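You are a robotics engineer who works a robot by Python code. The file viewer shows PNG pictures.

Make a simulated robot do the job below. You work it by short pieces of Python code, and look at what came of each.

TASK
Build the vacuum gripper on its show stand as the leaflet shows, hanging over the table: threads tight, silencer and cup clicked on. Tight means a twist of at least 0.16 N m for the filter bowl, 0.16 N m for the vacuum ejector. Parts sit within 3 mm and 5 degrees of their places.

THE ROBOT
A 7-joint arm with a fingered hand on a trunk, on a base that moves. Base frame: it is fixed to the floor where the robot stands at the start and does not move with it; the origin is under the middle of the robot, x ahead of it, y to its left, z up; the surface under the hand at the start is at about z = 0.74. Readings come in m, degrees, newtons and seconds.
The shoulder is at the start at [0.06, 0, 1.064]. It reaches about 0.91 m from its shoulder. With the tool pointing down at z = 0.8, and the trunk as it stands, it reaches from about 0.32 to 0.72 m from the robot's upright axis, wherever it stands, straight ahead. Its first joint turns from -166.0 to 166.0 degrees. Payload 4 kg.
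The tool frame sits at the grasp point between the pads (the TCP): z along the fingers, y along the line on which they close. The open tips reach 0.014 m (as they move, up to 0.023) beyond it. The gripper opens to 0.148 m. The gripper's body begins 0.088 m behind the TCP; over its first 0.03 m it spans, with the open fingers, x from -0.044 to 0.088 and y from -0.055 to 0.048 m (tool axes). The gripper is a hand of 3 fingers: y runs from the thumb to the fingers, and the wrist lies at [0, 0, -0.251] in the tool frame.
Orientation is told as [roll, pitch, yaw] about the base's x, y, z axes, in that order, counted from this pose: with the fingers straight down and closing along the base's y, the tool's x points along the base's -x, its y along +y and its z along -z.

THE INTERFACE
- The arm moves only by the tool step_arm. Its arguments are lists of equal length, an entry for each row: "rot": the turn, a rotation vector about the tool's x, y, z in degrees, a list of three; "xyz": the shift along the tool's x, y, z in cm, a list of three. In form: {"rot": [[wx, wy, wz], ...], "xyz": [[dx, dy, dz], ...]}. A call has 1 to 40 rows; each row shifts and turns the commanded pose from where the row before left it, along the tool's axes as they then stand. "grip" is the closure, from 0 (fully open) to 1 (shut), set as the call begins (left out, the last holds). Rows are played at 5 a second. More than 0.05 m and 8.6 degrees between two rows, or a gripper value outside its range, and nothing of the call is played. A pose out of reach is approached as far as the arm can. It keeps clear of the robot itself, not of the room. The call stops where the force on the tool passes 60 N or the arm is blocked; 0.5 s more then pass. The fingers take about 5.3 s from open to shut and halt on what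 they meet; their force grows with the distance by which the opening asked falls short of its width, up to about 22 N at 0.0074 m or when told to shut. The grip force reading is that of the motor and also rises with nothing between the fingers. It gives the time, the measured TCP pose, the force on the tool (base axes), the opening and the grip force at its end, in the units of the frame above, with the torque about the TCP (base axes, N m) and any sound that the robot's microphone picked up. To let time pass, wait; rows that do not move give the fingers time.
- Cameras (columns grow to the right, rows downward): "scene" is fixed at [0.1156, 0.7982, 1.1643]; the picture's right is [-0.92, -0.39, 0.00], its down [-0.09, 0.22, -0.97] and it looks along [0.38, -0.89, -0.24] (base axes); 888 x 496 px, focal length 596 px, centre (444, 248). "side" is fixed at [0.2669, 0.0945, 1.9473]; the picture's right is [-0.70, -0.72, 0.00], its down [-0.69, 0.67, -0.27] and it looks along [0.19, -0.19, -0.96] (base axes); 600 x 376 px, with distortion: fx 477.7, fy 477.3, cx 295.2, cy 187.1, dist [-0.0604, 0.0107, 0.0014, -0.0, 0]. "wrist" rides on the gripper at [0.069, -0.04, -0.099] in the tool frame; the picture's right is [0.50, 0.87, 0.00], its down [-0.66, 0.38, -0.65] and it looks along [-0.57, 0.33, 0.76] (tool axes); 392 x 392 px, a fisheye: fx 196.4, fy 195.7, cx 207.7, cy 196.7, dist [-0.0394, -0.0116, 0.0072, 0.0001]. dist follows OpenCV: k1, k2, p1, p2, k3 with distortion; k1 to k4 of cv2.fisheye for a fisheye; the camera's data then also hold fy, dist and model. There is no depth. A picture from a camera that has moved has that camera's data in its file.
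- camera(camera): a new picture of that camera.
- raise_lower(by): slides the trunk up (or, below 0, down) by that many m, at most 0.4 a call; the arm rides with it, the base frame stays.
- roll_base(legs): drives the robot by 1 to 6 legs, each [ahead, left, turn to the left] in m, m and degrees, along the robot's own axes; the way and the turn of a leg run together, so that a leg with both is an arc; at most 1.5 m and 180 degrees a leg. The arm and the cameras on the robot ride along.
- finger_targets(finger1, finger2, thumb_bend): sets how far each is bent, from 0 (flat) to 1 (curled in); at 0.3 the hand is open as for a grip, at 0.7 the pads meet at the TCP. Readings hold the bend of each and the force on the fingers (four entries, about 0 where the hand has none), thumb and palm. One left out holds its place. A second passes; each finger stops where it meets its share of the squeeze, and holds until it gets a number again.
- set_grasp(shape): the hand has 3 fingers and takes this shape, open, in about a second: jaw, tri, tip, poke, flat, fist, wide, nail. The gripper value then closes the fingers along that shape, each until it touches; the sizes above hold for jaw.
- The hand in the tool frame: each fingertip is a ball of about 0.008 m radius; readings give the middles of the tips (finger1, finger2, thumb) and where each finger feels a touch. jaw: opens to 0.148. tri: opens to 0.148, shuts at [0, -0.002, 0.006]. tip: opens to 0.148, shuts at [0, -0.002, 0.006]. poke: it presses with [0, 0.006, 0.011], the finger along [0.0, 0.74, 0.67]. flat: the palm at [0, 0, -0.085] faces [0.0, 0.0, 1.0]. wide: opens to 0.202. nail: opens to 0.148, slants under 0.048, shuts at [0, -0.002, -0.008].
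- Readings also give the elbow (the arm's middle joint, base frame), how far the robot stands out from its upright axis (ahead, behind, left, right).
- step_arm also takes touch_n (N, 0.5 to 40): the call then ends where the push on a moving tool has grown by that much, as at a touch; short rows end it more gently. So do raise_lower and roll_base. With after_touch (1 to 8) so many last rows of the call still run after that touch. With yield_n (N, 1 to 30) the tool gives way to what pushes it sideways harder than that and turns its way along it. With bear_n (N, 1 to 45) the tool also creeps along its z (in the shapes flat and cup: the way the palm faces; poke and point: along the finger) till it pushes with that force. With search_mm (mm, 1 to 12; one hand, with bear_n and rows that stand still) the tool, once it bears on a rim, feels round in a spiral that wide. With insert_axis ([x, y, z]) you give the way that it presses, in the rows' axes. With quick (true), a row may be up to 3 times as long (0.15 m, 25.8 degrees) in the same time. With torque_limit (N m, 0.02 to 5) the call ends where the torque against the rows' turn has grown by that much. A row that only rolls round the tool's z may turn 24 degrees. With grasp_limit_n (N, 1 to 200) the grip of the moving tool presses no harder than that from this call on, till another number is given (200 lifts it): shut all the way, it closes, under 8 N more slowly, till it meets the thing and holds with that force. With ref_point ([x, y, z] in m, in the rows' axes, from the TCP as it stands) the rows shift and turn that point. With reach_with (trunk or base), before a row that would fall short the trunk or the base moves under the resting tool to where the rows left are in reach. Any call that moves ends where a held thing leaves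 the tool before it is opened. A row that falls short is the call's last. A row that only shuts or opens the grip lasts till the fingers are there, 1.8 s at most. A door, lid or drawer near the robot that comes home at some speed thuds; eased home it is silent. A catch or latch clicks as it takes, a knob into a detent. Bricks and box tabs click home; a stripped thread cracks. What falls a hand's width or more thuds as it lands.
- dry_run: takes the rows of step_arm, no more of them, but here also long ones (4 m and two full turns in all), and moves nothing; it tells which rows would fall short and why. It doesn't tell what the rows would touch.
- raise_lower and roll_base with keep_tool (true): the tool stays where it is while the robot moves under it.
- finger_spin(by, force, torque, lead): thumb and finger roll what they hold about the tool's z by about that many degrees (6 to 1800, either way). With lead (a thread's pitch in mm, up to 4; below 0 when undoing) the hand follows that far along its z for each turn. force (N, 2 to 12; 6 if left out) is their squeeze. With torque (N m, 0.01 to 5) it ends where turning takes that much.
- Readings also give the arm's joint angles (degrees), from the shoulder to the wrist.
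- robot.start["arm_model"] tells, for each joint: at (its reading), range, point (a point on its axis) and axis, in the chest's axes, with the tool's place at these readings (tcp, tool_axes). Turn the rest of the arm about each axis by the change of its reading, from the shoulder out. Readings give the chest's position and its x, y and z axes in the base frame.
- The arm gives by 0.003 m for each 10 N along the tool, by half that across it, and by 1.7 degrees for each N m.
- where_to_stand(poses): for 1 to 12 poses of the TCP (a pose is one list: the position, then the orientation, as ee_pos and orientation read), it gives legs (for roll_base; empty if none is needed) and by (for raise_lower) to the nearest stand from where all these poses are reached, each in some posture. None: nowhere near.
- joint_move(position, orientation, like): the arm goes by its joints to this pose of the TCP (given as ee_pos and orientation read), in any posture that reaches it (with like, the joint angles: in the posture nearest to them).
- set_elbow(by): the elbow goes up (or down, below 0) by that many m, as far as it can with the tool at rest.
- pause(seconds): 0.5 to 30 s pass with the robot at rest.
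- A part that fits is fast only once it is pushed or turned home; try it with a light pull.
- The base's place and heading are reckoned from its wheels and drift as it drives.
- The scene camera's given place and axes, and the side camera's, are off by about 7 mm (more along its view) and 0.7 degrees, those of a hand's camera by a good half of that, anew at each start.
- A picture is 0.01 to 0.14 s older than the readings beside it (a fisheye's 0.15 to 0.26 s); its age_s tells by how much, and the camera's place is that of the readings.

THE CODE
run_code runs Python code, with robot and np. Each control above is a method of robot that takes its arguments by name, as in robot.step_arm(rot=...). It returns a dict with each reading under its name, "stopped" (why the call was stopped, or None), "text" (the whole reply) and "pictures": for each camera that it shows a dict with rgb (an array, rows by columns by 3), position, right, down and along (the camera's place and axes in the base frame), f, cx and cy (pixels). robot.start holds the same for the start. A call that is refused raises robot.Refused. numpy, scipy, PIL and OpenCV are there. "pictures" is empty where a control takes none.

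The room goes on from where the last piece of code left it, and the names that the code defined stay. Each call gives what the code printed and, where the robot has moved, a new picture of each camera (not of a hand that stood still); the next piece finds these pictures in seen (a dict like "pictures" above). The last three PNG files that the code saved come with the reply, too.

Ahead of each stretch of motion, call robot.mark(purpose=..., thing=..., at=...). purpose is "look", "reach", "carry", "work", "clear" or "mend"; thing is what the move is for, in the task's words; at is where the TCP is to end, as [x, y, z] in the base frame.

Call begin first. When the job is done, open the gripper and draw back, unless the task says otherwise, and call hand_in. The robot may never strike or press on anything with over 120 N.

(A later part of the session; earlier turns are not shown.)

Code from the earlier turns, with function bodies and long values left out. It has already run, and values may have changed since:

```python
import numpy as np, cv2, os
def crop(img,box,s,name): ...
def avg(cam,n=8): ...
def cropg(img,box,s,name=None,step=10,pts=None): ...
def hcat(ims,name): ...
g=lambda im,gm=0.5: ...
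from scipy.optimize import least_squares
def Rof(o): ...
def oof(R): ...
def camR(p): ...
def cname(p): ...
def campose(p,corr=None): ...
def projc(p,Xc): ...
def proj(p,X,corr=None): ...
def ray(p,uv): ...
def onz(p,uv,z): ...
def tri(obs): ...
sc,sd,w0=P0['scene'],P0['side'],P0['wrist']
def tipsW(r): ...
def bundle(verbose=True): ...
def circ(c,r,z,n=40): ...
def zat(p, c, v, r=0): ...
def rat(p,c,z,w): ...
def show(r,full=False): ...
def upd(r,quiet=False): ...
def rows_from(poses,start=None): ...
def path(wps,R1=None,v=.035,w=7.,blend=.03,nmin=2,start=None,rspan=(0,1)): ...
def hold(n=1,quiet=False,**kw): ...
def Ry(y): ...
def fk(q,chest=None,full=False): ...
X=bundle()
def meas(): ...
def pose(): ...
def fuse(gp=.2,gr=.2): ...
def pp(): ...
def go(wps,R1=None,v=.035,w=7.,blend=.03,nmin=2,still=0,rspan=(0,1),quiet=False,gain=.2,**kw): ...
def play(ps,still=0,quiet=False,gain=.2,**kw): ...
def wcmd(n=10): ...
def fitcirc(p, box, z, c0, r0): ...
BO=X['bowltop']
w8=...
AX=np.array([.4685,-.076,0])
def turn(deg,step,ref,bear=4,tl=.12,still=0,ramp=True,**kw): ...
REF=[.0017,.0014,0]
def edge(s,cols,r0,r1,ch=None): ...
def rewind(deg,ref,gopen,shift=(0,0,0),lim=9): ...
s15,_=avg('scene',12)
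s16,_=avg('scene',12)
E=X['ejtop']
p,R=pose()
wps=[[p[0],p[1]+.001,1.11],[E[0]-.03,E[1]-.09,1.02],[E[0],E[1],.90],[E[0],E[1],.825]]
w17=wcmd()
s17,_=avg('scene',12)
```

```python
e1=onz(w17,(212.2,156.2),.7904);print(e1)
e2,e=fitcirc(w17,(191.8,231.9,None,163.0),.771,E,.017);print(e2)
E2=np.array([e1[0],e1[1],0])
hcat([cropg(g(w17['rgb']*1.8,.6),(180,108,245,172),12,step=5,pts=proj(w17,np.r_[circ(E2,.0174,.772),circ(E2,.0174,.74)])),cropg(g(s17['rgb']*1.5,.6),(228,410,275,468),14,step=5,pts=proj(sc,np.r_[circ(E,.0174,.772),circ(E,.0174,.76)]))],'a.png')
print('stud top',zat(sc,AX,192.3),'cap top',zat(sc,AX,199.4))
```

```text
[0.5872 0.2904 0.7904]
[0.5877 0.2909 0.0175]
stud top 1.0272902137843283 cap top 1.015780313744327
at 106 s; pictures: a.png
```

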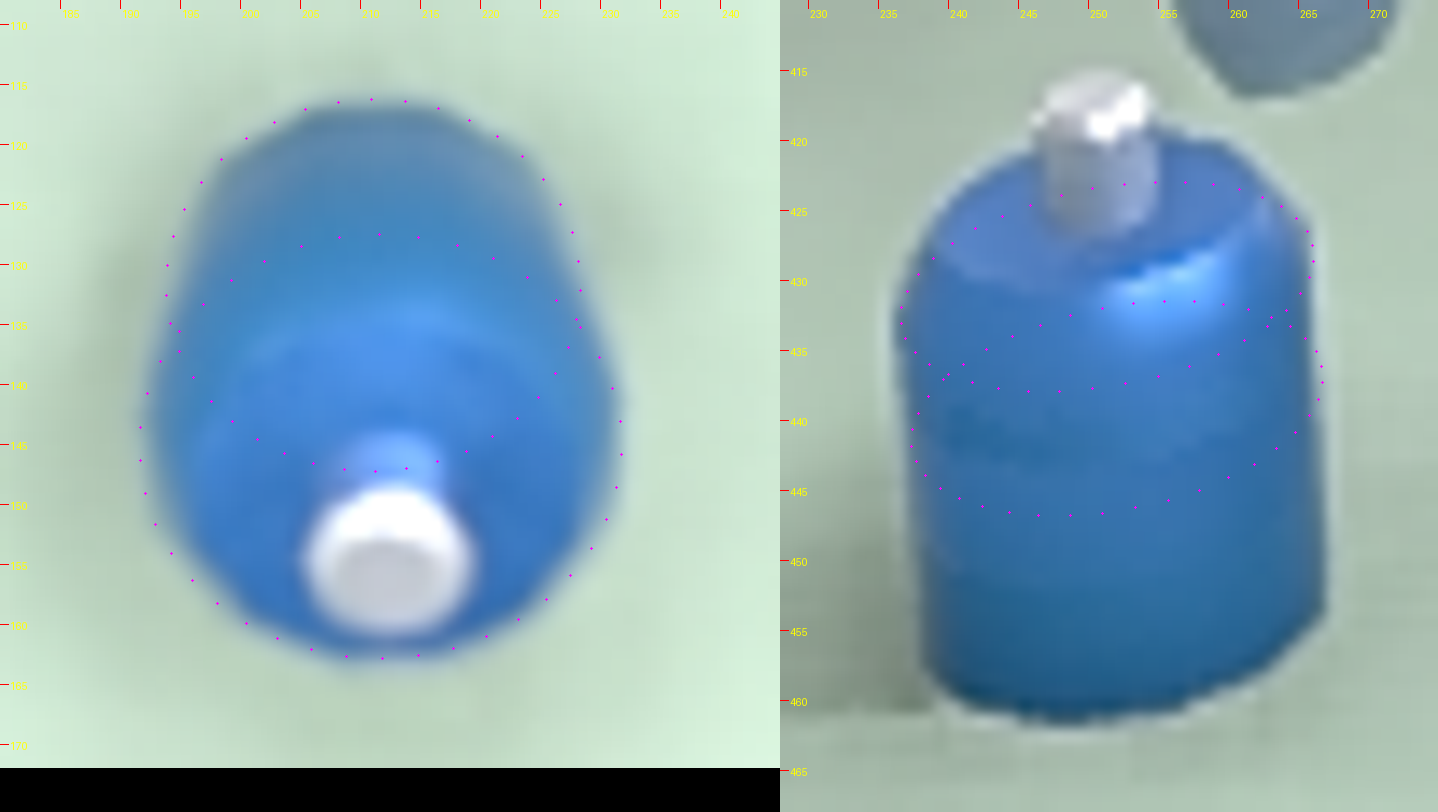

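```python
OFF=np.array([.0012,.0014,0])
q=np.array([.5875,.2906,0])-Ry(5)@OFF
robot.mark(purpose='reach',thing='vacuum ejector',at=[q[0],q[1],.766])
go([[q[0],q[1],.805],[q[0],q[1],.766]],Ry(5),v=.02,blend=.015,grip=.645)
r=hold(1,grip=1.0,grasp_limit_n=11)
w18=wcmd()
if .027<r['gripper_width']<.038 and r['finger_force']>6:
    AX=np.array([.4682,-.0768,0]);R1=Ry(55);q=AX-R1@OFF;p,R=pose()
    robot.mark(purpose='carry',thing="vacuum ejector onto the bowl's stud",at=[q[0],q[1],1.048])
    r=go([[p[0],p[1],.90],[.52,.08,1.095],[q[0],q[1],1.095],[q[0],q[1],1.064]],R1,blend=.05,v=.035,still=1,rspan=(.08,.9))
    w19=wcmd();s19,_=avg('scene',12)
    hcat([cropg(w19['rgb'],(160,100,260,235),8,step=5,pts=proj(w19,np.r_[circ(AX,.0255,1.0158),circ(AX,.0287,.947),circ(AX,.0287,.9287)])),cropg(s19['rgb'],(425,140,485,220),11,step=5)],'a.png')
    hcat([cropg(g(w['rgb'],.7),(170,135,255,235),9,step=5) for w in (w18,w19)],'b.png')
```

```text
t: 107.3 | ee_pos: [0.5878, 0.2914, 0.7667] | orientation: [0.4, 0.1, 5.1] | ft_force: [-0.3, 0.8, 0.3] | ft_torque: [0.04, -0.02, -0.04] | gripper_width: 0.0523 | finger_force: 0.1 | bend: [0.56, 0.56, 0.56] | finger forces: [0.1, 0.0, 0.0, 0.0, 0.1, 0.0] | fingertips: [[0.0304, 0.0175, 0.0055], [-0.0286, 0.0169, 0.0057], [-0.0001, -0.0345, 0.0057]] | joint angles: [-20.2, 65.4, 17.2, 61.4, -18.6, 55.6, -56.8] | joints allow a turn about the tool's z of: [260.0, -130.0]
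CMD [0.5887 0.2898 0.7661] [0.06 0.01 5.01] MEAS [0.5881 0.2917 0.7663] [0.31 0.07 5.07]
t: 109.0 | ee_pos: [0.5878, 0.2913, 0.7665] | orientation: [0.3, 0.1, 5.1] | ft_force: [0.7, -0.1, 0.8] | mean force: [-0.25, 0.18, 0.15] | ft_torque: [-0.01, 0.0, 0.01] | gripper_width: 0.0336 | finger_force: 10.3 | bend: [0.62, 0.63, 0.6] | finger forces: [7.9, 8.3, 0.1, 0.0, 8.1, 0.1] | fingertips: [[0.0204, 0.0109, 0.0046], [-0.0188, 0.0114, 0.0051], [0.0, -0.0251, 0.0063]] | touch: [[0.0154, 0.0077, 0.005], [-0.0148, 0.0081, 0.0049], [0.0001, -0.0198, 0.0051]] | joint angles: [-20.2, 65.4, 17.2, 61.5, -18.6, 55.6, -56.8] | joints allow a turn about the tool's z of: [260.0, -130.0]
t: 114.2 | ee_pos: [0.4685, -0.0781, 1.0623] | orientation: [0.4, 0.0, 54.8] | ft_force: [0.9, -0.4, -0.7] | ft_torque: [0.0, 0.02, 0.01] | gripper_width: 0.0333 | finger_force: 10.9 | bend: [0.62, 0.62, 0.6] | finger forces: [9.5, 10.3, 0.0, 0.1, 9.0, 0.0] | fingertips: [[0.0199, 0.0126, 0.0052], [-0.019, 0.0111, 0.0058], [-0.0004, -0.024, 0.0043]] | touch: [[0.0152, 0.009, 0.0048], [-0.0146, 0.008, 0.0062], [0.0001, -0.0194, 0.0048]] | joint angles: [32.9, 12.0, 25.7, 98.5, -5.3, 71.1, -150.7] | joints allow a turn about the tool's z of: [330.0, -20.0]
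CMD [ 0.4697 -0.0768  1.0636] [ 0.07 -0.01 54.94] MEAS [ 0.4682 -0.0775  1.0619] [ 0.35 -0.04 54.72]
at 114 s; pictures: scene, wrist, side, a.png, b.png
```

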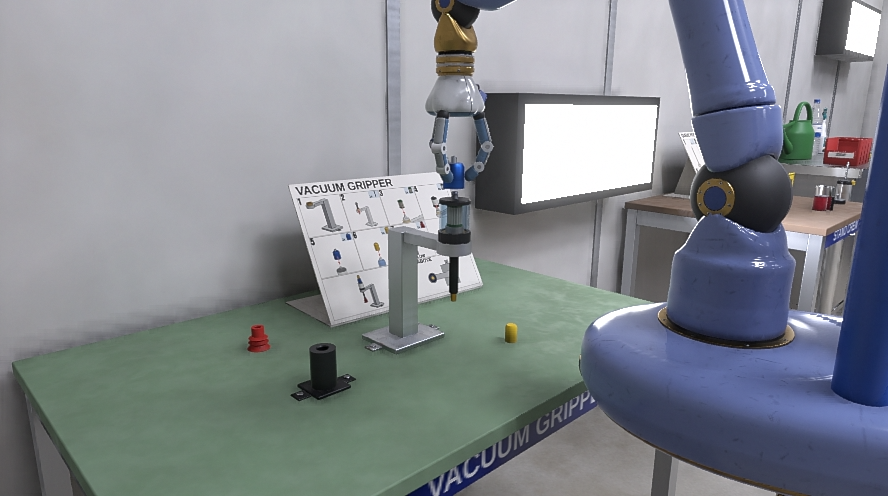

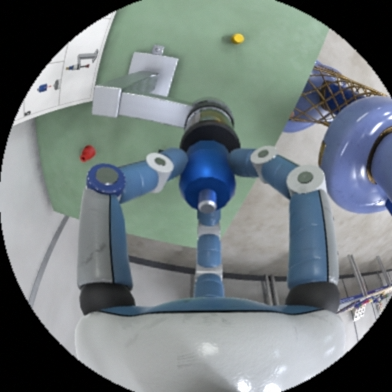

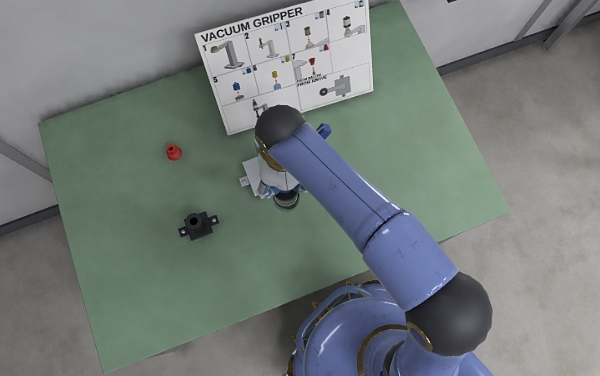

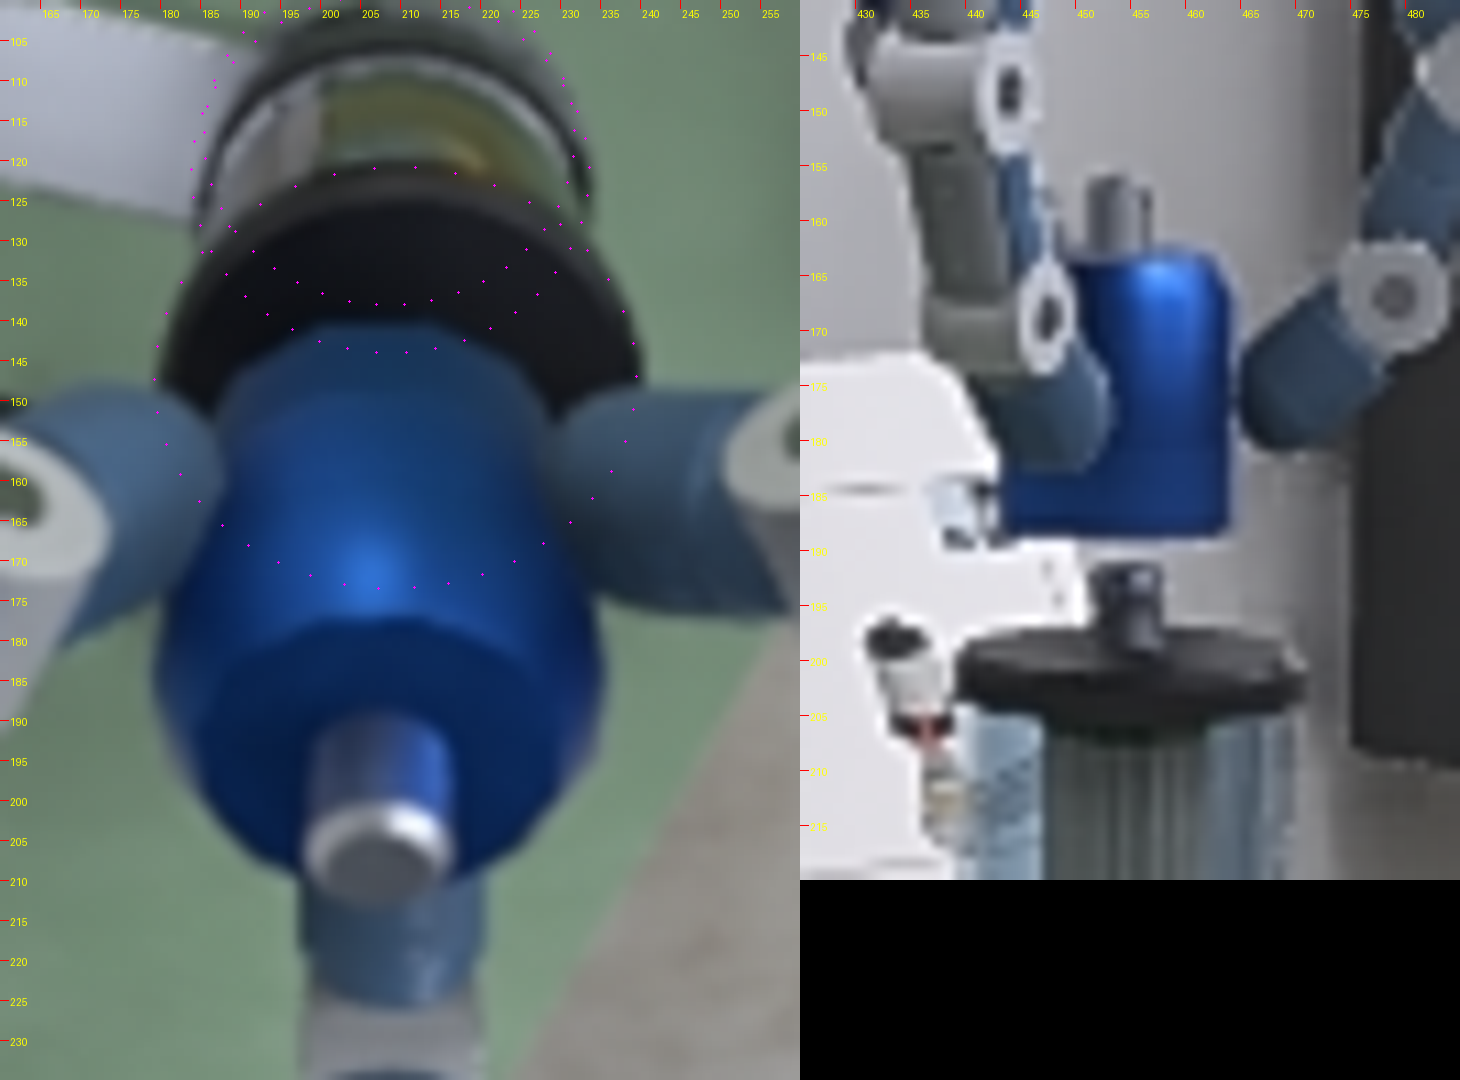

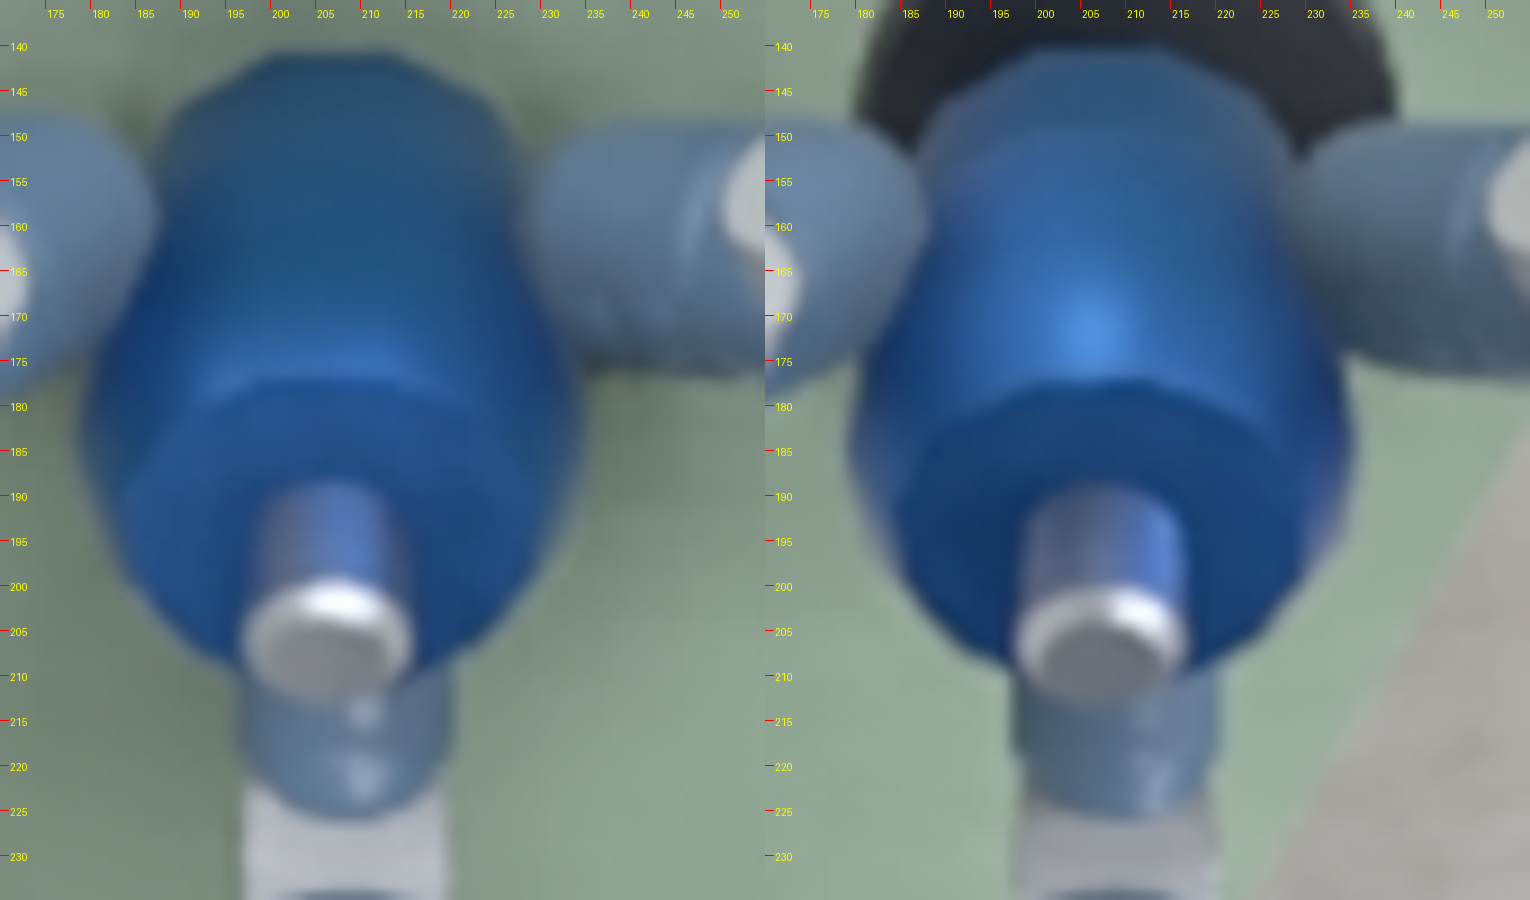

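```python
p,R=pose()
zb=zat(sc,AX,189.2,.0175);zt=zat(sc,AX,162.7);zn=zat(sc,AX,156.3);print(zb,zt,zn)
a,e=fitcirc(w19,(184.8,229.8,177.2,210.3),zt,p,.014);print('top',a,e)
print('nip',onz(w19,(207.2,209.0),zn))
for zz in (zb,zt-.040):
  for dy in (-.002,-.001,0,.001): print(zz,dy,proj(w19,circ(p+[0,dy,0],.017,zz,200))[:,1].min().round(1),'seen 140.1')
for dy in (-.002,-.001,0,.001,.002): print(dy,[proj(w19,circ(AX+[0,dy,0],r_,z,200))[:,1].min().round(1) for r_,z in ((.0287,.9287),(.0272,.9485),(.0272,.965),(.0258,1.009),(.0245,1.0158))])
print([proj(w8,circ(BO,r_,z,200))[:,1].min().round(1) for r_,z in ((.0272,.74),(.0272,.7565),(.0258,.8005),(.0245,.8073))],'w8 seen 101.8 105.5 120 125')
cropg(g(w19['rgb'],.7),(175,90,245,155),14,'a.png',step=5)
```

```text
1.034648750190301 1.074528606871229 1.08461730431495
top [ 0.4702 -0.0762  0.0134] [ 0.24 -0.24 -0.3   0.35]
nip [ 0.4704 -0.0743  1.0846]
1.034648750190301 -0.002 137.8 seen 140.1
1.034648750190301 -0.001 139.1 seen 140.1
1.034648750190301 0 140.3 seen 140.1
1.034648750190301 0.001 141.5 seen 140.1
1.034528606871229 -0.002 137.8 seen 140.1
1.034528606871229 -0.001 139.0 seen 140.1
1.034528606871229 0 140.2 seen 140.1
1.034528606871229 0.001 141.5 seen 140.1
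-0.002 [np.float64(94.5), np.float64(99.0), np.float64(102.2), np.float64(115.7), np.float64(119.8)]
-0.001 [np.float64(95.2), np.float64(99.8), np.float64(103.1), np.float64(116.9), np.float64(120.9)]
0 [np.float64(96.0), np.float64(100.6), np.float64(104.0), np.float64(118.0), np.float64(122.1)]
0.001 [np.float64(96.8), np.float64(101.5), np.float64(104.9), np.float64(119.1), np.float64(123.2)]
0.002 [np.float64(97.5), np.float64(102.3), np.float64(105.8), np.float64(120.2), np.float64(124.4)]
[np.float64(102.0), np.float64(105.6), np.float64(120.5), np.float64(124.8)] w8 seen 101.8 105.5 120 125
at 114 s; pictures: a.png
```

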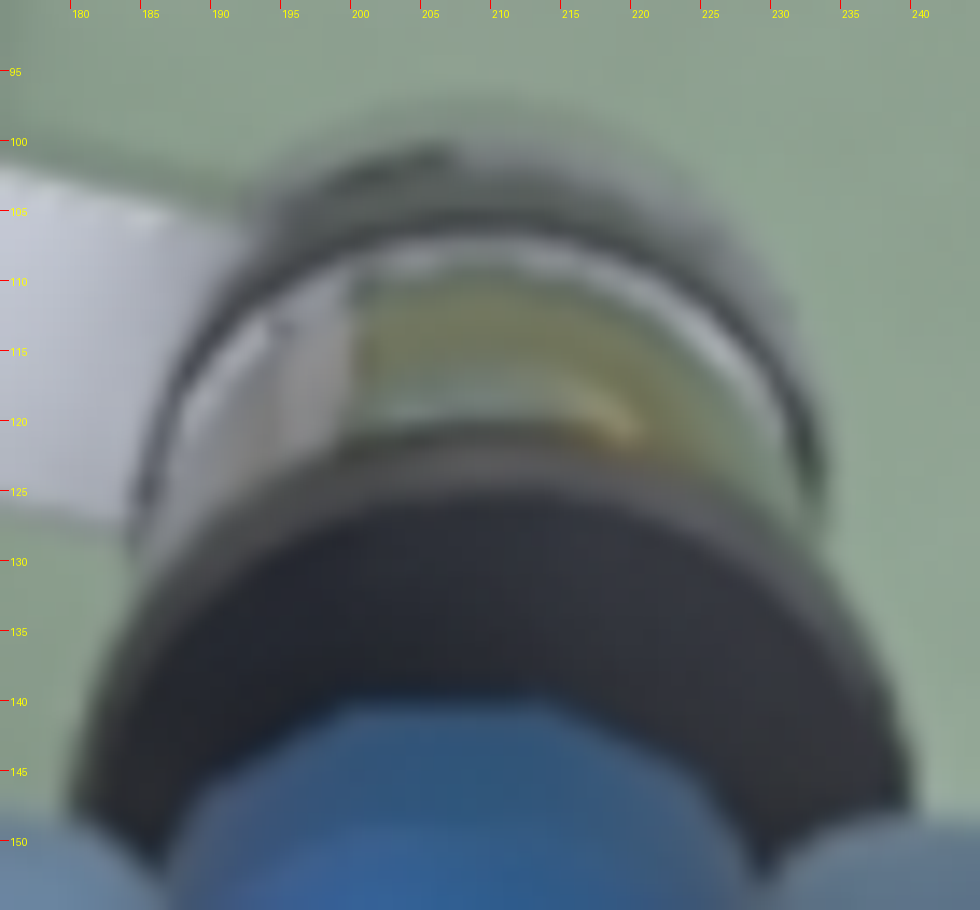

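```python
p,R=pose();q=p+[-.0021,.0018,0]
robot.mark(purpose='carry',thing="vacuum ejector onto the bowl's stud",at=[q[0],q[1],1.05])
r=go([q+[0,0,-.0025],q+[0,0,-.018]],R,v=.002,blend=.002,touch_n=3.5)
w20=wcmd();s20,_=avg('scene',12)
hcat([cropg(g(w20['rgb'],.7),(160,95,260,230),8,step=5),cropg(s20['rgb'],(425,145,485,225),11,step=5)],'a.png')
```

```text
t: 116.4 | ee_pos: [0.467, -0.0771, 1.0536] | orientation: [0.4, 0.0, 54.8] | ft_force: [-1.1, -0.7, -0.6] | ft_torque: [-0.02, -0.02, 0.01] | gripper_width: 0.0333 | finger_force: 11.6 | bend: [0.62, 0.62, 0.6] | finger forces: [10.1, 10.4, 0.1, 0.0, 8.5, 0.0] | fingertips: [[0.0199, 0.0126, 0.0052], [-0.0194, 0.0121, 0.0062], [-0.0004, -0.024, 0.0043]] | touch: [[0.015, 0.0094, 0.0051], [-0.0151, 0.009, 0.0059], [0.0, -0.019, 0.005]] | joint angles: [32.8, 12.2, 25.7, 99.7, -5.5, 69.7, -150.4] | joints allow a turn about the tool's z of: [330.0, -20.0] | stopped in row 8: the force on the tool changed by as much as was asked; the commanded pose now lies on the row's line, as far along as the tool got
CMD [ 0.4674 -0.0752  1.0536] [ 0.12 -0.01 54.89] MEAS [ 0.4669 -0.0762  1.0536] [ 0.34 -0.01 54.69]
at 116 s; pictures: scene, wrist, side, a.png
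```

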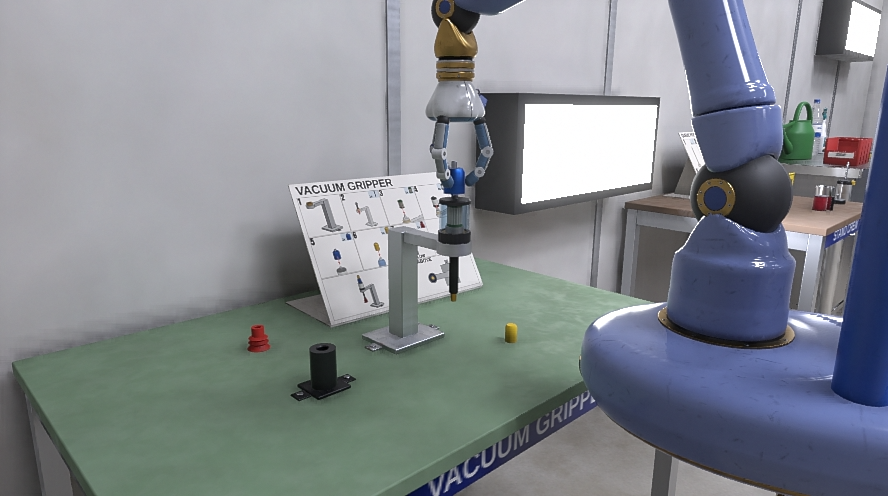

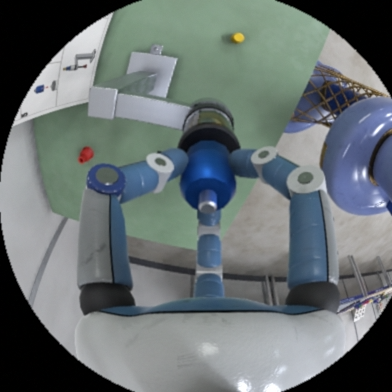

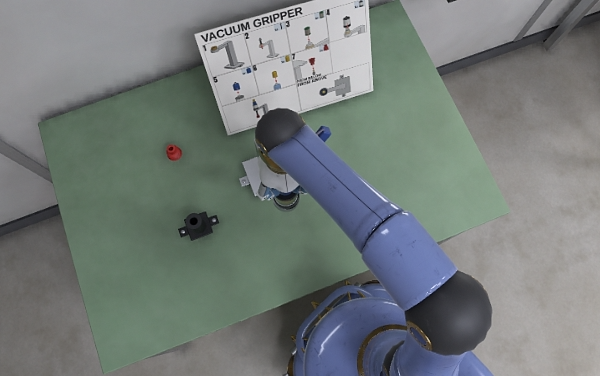

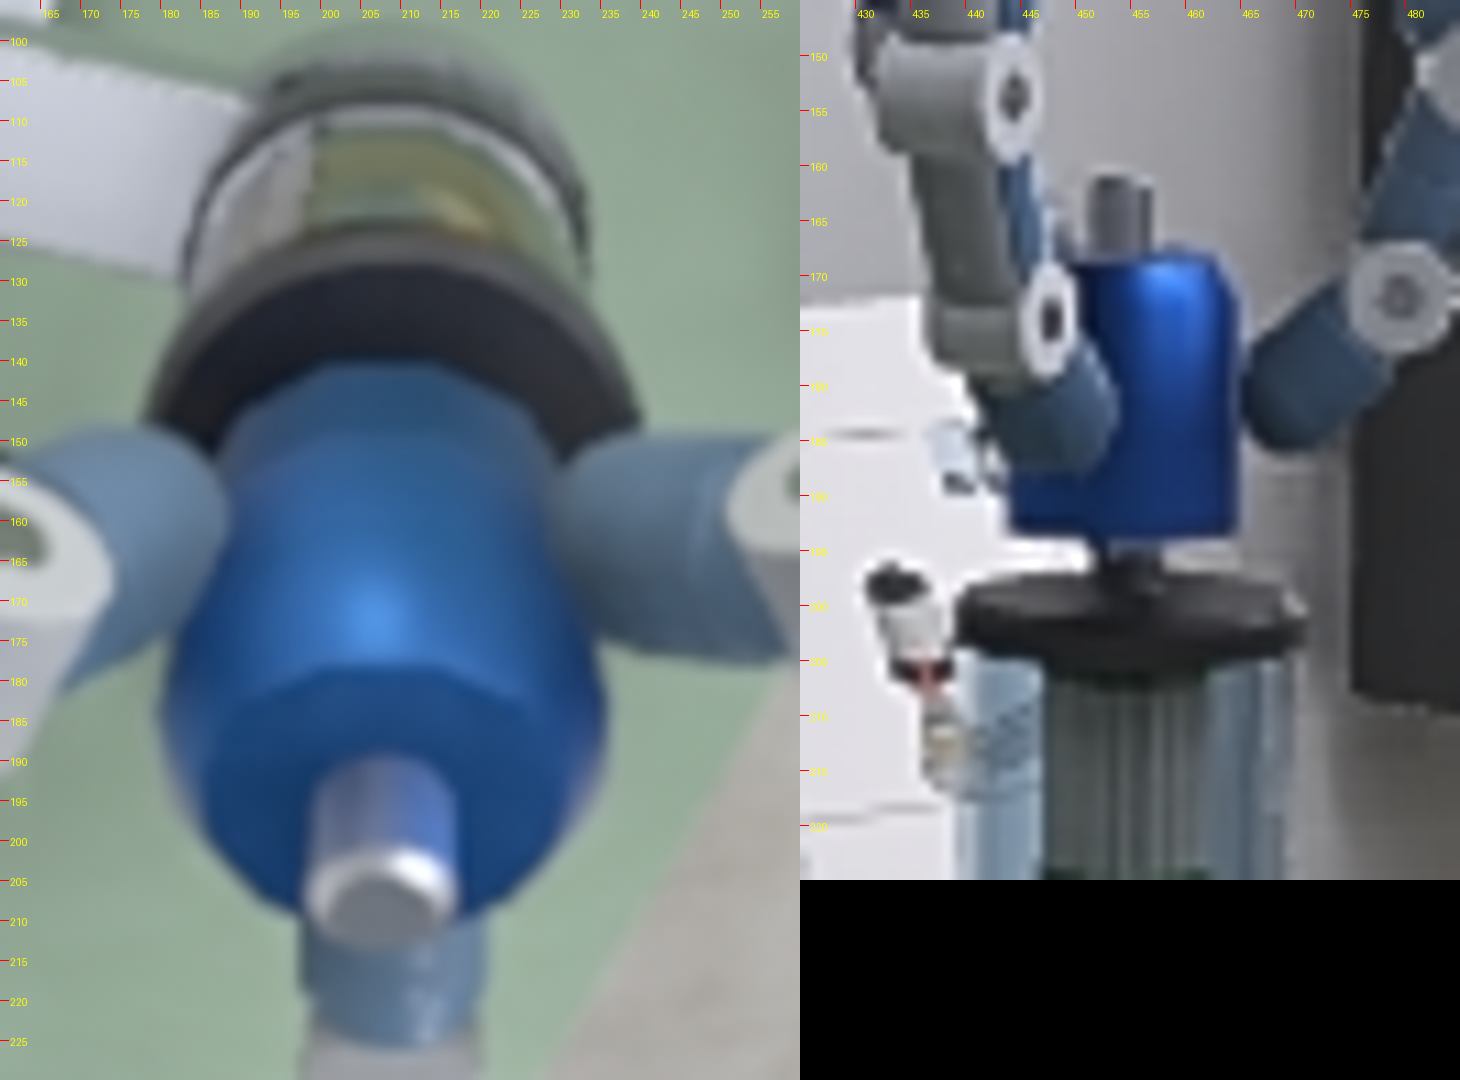

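```python
p,R=pose()
def vmin(w,c,r_,z): return proj(w,circ(c,r_,z,200))[:,1].min()
def solve_dy(w,c,r_,z,v,d=np.array([.087,.996,0])): return least_squares(lambda t:vmin(w,np.r_[c[:2],0]+d*t[0]*.001,r_,z)-v,[0.]).x[0]
zb=zat(sc,AX,194.3,.0175);print(zb,p-AX)
for w in (w8,w19,w20):
    a=w['rgb'][92:146,206:212].mean(1)
    d=np.abs(np.diff(a,axis=0)).sum(1)
    print([(round(93+i+.5*(d[i-1]-d[i+1])/(d[i-1]-2*d[i]+d[i+1]),1).item(),int(d[i])) for i in range(1,len(d)-1) if d[i]>d[i-1] and d[i]>d[i+1] and d[i]>14])
for dz in (0,.002,.004):
    print(dz,'cap',solve_dy(w20,AX,.0258,1.009+dz,122.2),solve_dy(w20,AX,.0245,1.0158+dz,127.5),'ring',solve_dy(w20,AX,.0272,.965+dz,105.7),'ej',solve_dy(w20,AX,.017,zb+dz,140.0),solve_dy(w20,AX,.0133,zb+.040+dz,178))
print('on table',solve_dy(w17,E2,.017,.74,116.5,np.array([.819,.574,0])))
```

```text
1.0265540970385958 [-0.0008  0.0016  1.0536]
[(102.1, 92), (105.7, 20), (108.3, 54), (119.9, 31), (125.2, 31)]
[(96.8, 24), (100.4, 34), (105.3, 40), (106.9, 94), (109.0, 44), (119.9, 79), (121.9, 25), (125.0, 39), (140.6, 47)]
[(97.4, 22), (103.1, 52), (105.9, 34), (108.2, 114), (110.7, 60), (122.1, 61), (127.9, 60), (140.6, 46)]
0 cap 1.6971898797496794 2.3287584093336644 ring 0.7270519434987947 ej 0.4221572244257839 1.377508285735907
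0.002 cap 0.9942793394094049 1.5633044787657988 ring 0.21286642276618425 ej -0.49568864882108576 -0.0666793395049616
0.004 cap 0.29136880070177945 0.7978505359907383 ring -0.3013191018987973 ej -1.4135345377108501 -1.5108669898029408
on table -0.15747339586502157
at 116 s; pictures: none, as the robot has not moved
```

```python
p,R=pose();q=p+[-.0010,.0006,0]
robot.mark(purpose='carry',thing="vacuum ejector onto the bowl's stud",at=[q[0],q[1],1.048])
r=go([q],R,nmin=3,still=6,bear_n=3.5,gain=0)
fuse([.1,.1,1],.1)
w21=wcmd();s21,_=avg('scene',12)
hcat([cropg(g(w21['rgb'],.7),(160,95,260,230),8,step=5),cropg(s21['rgb'],(425,145,485,225),11,step=5)],'a.png')
```

```text
t: 118.3 | ee_pos: [0.4662, -0.0766, 1.0498] | orientation: [0.3, 0.0, 54.8] | ft_force: [-0.1, -1.7, 2.9] | mean force: [-0.6, -1.67, 1.6] | ft_torque: [-0.05, -0.02, -0.02] | gripper_width: 0.0334 | finger_force: 10.7 | bend: [0.62, 0.63, 0.6] | finger forces: [10.0, 10.1, 0.0, 0.0, 10.2, 0.0] | fingertips: [[0.0199, 0.0126, 0.0052], [-0.0193, 0.0121, 0.0047], [-0.0004, -0.024, 0.0043]] | touch: [[0.0146, 0.0093, 0.0051], [-0.0139, 0.0092, 0.0054], [0.0008, -0.0188, 0.0046]] | joint angles: [32.8, 12.1, 25.6, 100.6, -5.5, 68.7, -150.4] | joints allow a turn about the tool's z of: [330.0, -20.0]
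CMD [ 0.4664 -0.0746  1.0536] [ 0.12 -0.01 54.89] MEAS [ 0.4658 -0.0762  1.0501] [ 0.22 -0.09 54.68]
at 118 s; pictures: scene, wrist, side, a.png
```

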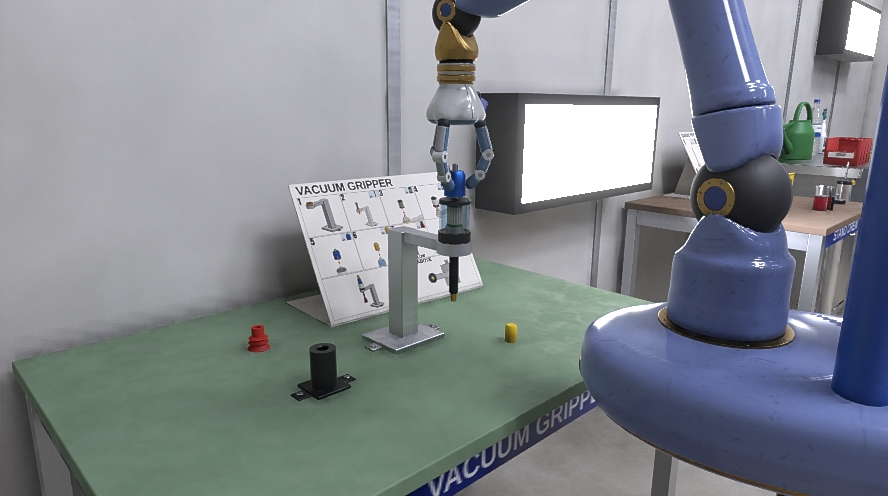

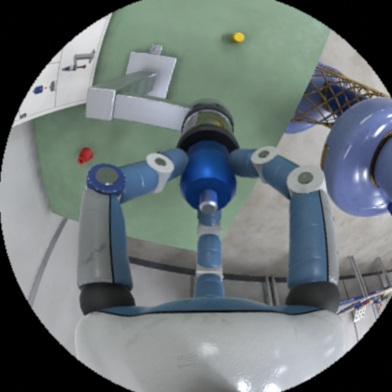

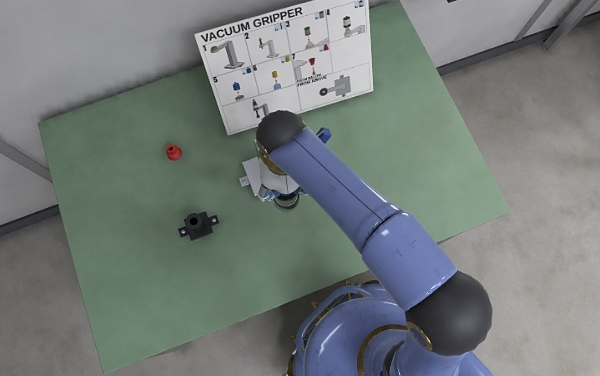

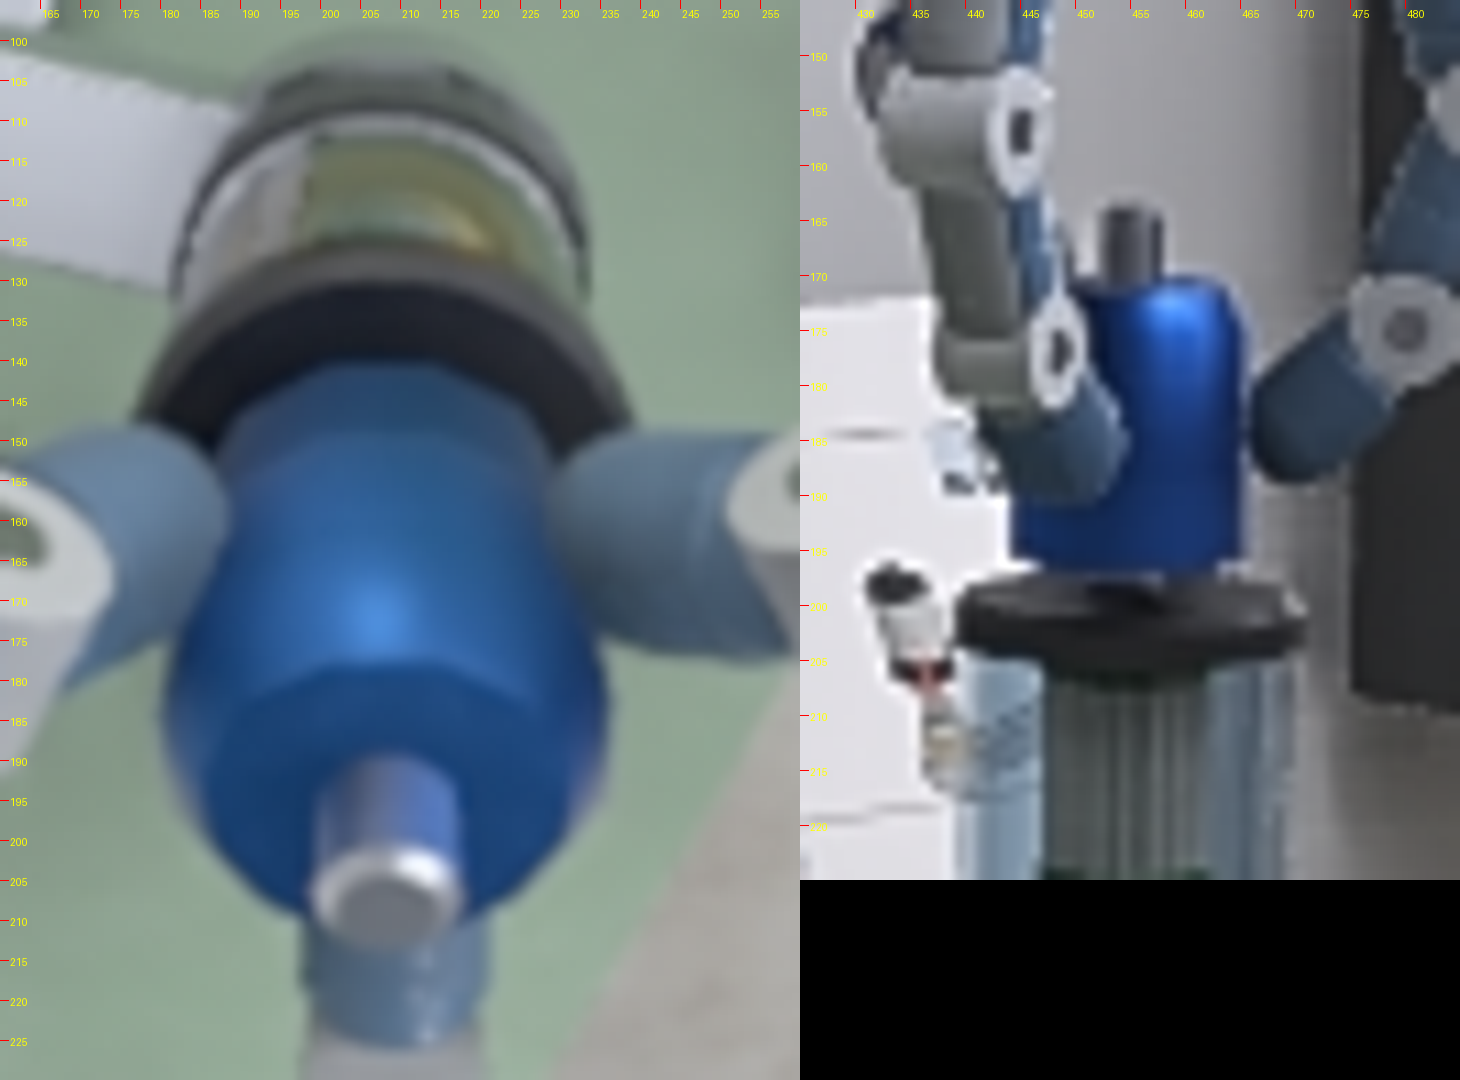

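```python
robot.mark(purpose='work',thing='vacuum ejector: screw it tight',at=[.4665,-.0755,1.044])
REF=[.0008,-.0008,0]
r=turn(322,13,REF,bear=3.5,tl=.12)
s22,_=avg('scene',12)
hcat([cropg(s21['rgb'],(425,150,485,215),11,step=5),cropg(s22['rgb'],(425,150,485,215),11,step=5)],'a.png')
```

```text
t: 124.0 | ee_pos: [0.466, -0.0772, 1.0479] | orientation: [0.0, 0.1, 92.6] | ft_force: [0.6, -0.9, 2.0] | ft_torque: [0.0, 0.02, 0.05] | gripper_width: 0.0349 | finger_force: 10.8 | bend: [0.62, 0.63, 0.6] | finger forces: [9.5, 10.9, 0.1, 0.0, 9.4, 0.0] | fingertips: [[0.0199, 0.0126, 0.0052], [-0.0193, 0.0121, 0.0047], [-0.0004, -0.024, 0.0043]] | touch: [[0.0149, 0.0089, 0.0048], [-0.015, 0.0096, 0.0056], [0.0, -0.0183, 0.0046]] | joint angles: [0.6, 11.2, -11.6, 101.0, 2.3, 68.0, 164.5] | joints allow a turn about the tool's z of: [10.0, -340.0]
CMD [ 0.4657 -0.0753  1.0478] [ 0.08 -0.09 92.84] MEAS [ 0.4657 -0.0771  1.0478] [-0.03 -0.01 92.59]
at 124 s; pictures: scene, wrist, side, a.png
```

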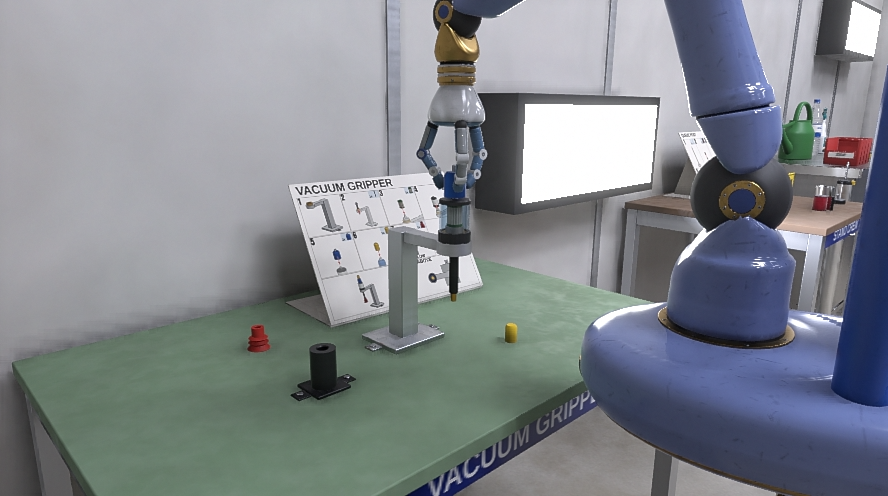

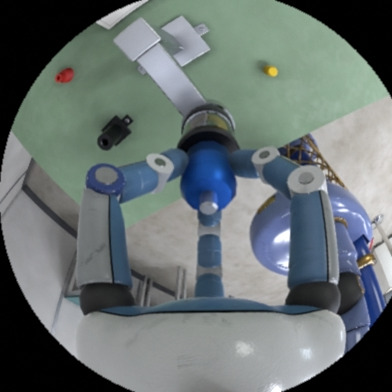

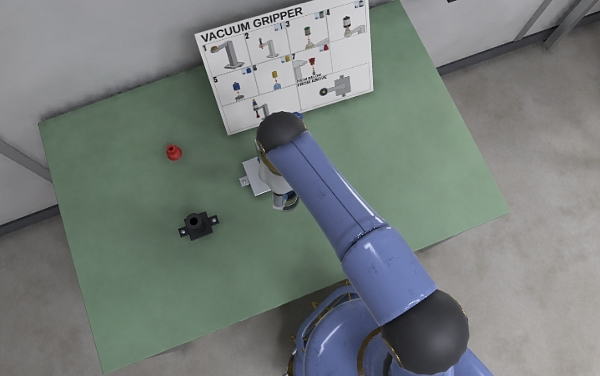

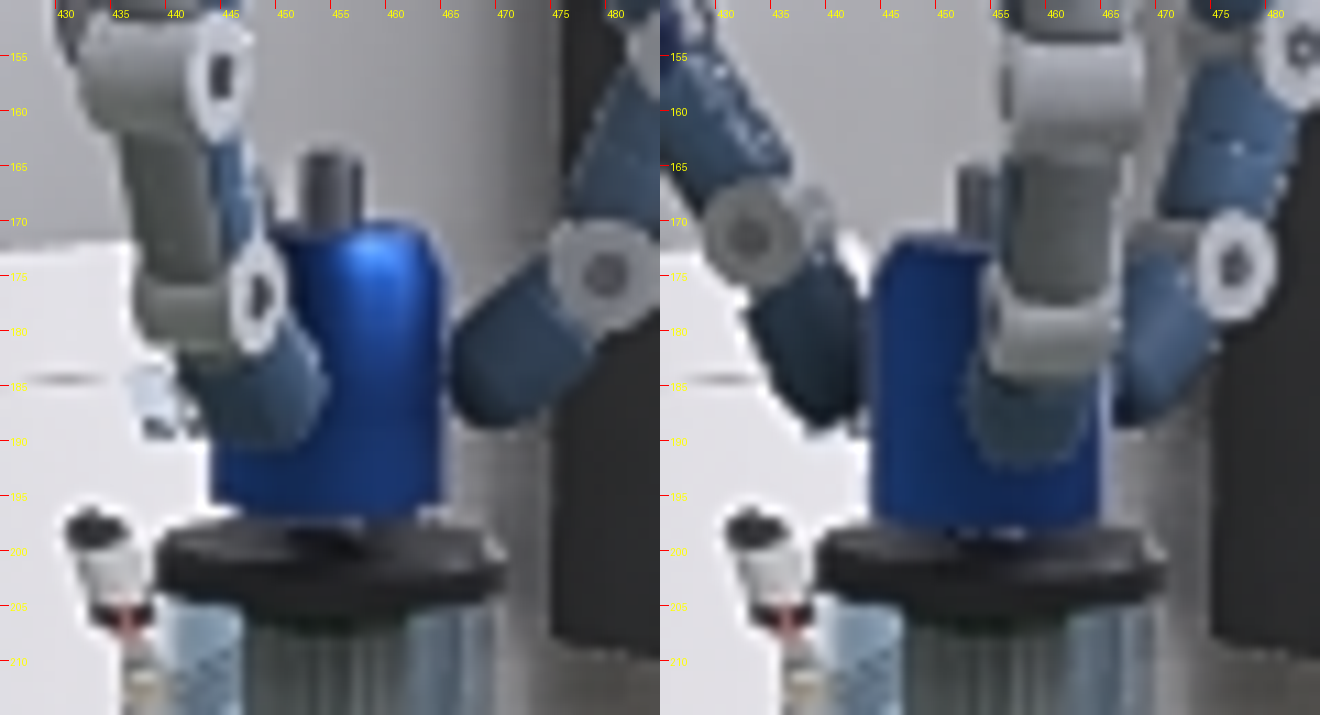

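```python
robot.mark(purpose='work',thing='vacuum ejector: screw it tight',at=[.4665,-.0755,1.045])
rewind(330,REF,.68,(.0003,-.0004,.001),lim=10.5)
r=turn(330,12,REF,bear=3,tl=.13)
s23,_=avg('scene',12)
hcat([cropg(s22['rgb'],(425,150,485,215),11,step=5),cropg(s23['rgb'],(425,150,485,215),11,step=5)],'a.png')
```

```text
t: 130.4 | ee_pos: [0.4681, -0.0764, 1.0468] | orientation: [0.2, -0.2, 63.0] | ft_force: [1.3, 0.4, -0.3] | mean force: [0.36, 0.19, 0.16] | ft_torque: [0.02, -0.02, -0.01] | gripper_width: 0.032 | finger_force: 7.8 | bend: [0.61, 0.62, 0.62] | finger forces: [5.7, 5.6, 0.0, 0.0, 6.6, 0.0] | fingertips: [[0.0209, 0.0117, 0.0057], [-0.0186, 0.0104, 0.0063], [0.0001, -0.0245, 0.0051]] | touch: [[0.0164, 0.0097, 0.0049], [-0.0139, 0.0094, 0.0047], [0.0011, -0.0177, 0.006]] | joint angles: [28.6, 11.9, 20.6, 100.9, -4.2, 68.2, -159.9] | joints allow a turn about the tool's z of: [340.0, -10.0]
CMD [ 0.4666 -0.0754  1.0477] [ 0.13 -0.06 62.87] MEAS [ 0.4674 -0.0754  1.0471] [ 0.18 -0.28 62.99]
t: 136.7 | ee_pos: [0.4668, -0.0755, 1.0444] | orientation: [-0.1, 0.0, 92.6] | ft_force: [2.1, -1.4, 2.9] | ft_torque: [-0.01, -0.01, 0.06] | gripper_width: 0.033 | finger_force: 10.2 | bend: [0.62, 0.62, 0.61] | finger forces: [10.9, 8.9, 0.0, 0.0, 9.5, 0.1] | fingertips: [[0.0204, 0.0127, 0.0051], [-0.0188, 0.0118, 0.0044], [0.0002, -0.0232, 0.005]] | touch: [[0.0162, 0.0105, 0.005], [-0.0137, 0.0095, 0.0052], [0.0002, -0.0167, 0.0048]] | joint angles: [-3.8, 11.6, -16.7, 101.4, 3.6, 67.4, 163.5] | joints allow a turn about the tool's z of: [10.0, -340.0]
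CMD [ 0.466  -0.0758  1.0445] [ 0.06 -0.11 92.84] MEAS [ 0.4659 -0.0761  1.0445] [-0.15 -0.1  92.55]
at 137 s; pictures: scene, wrist, side, a.png
```

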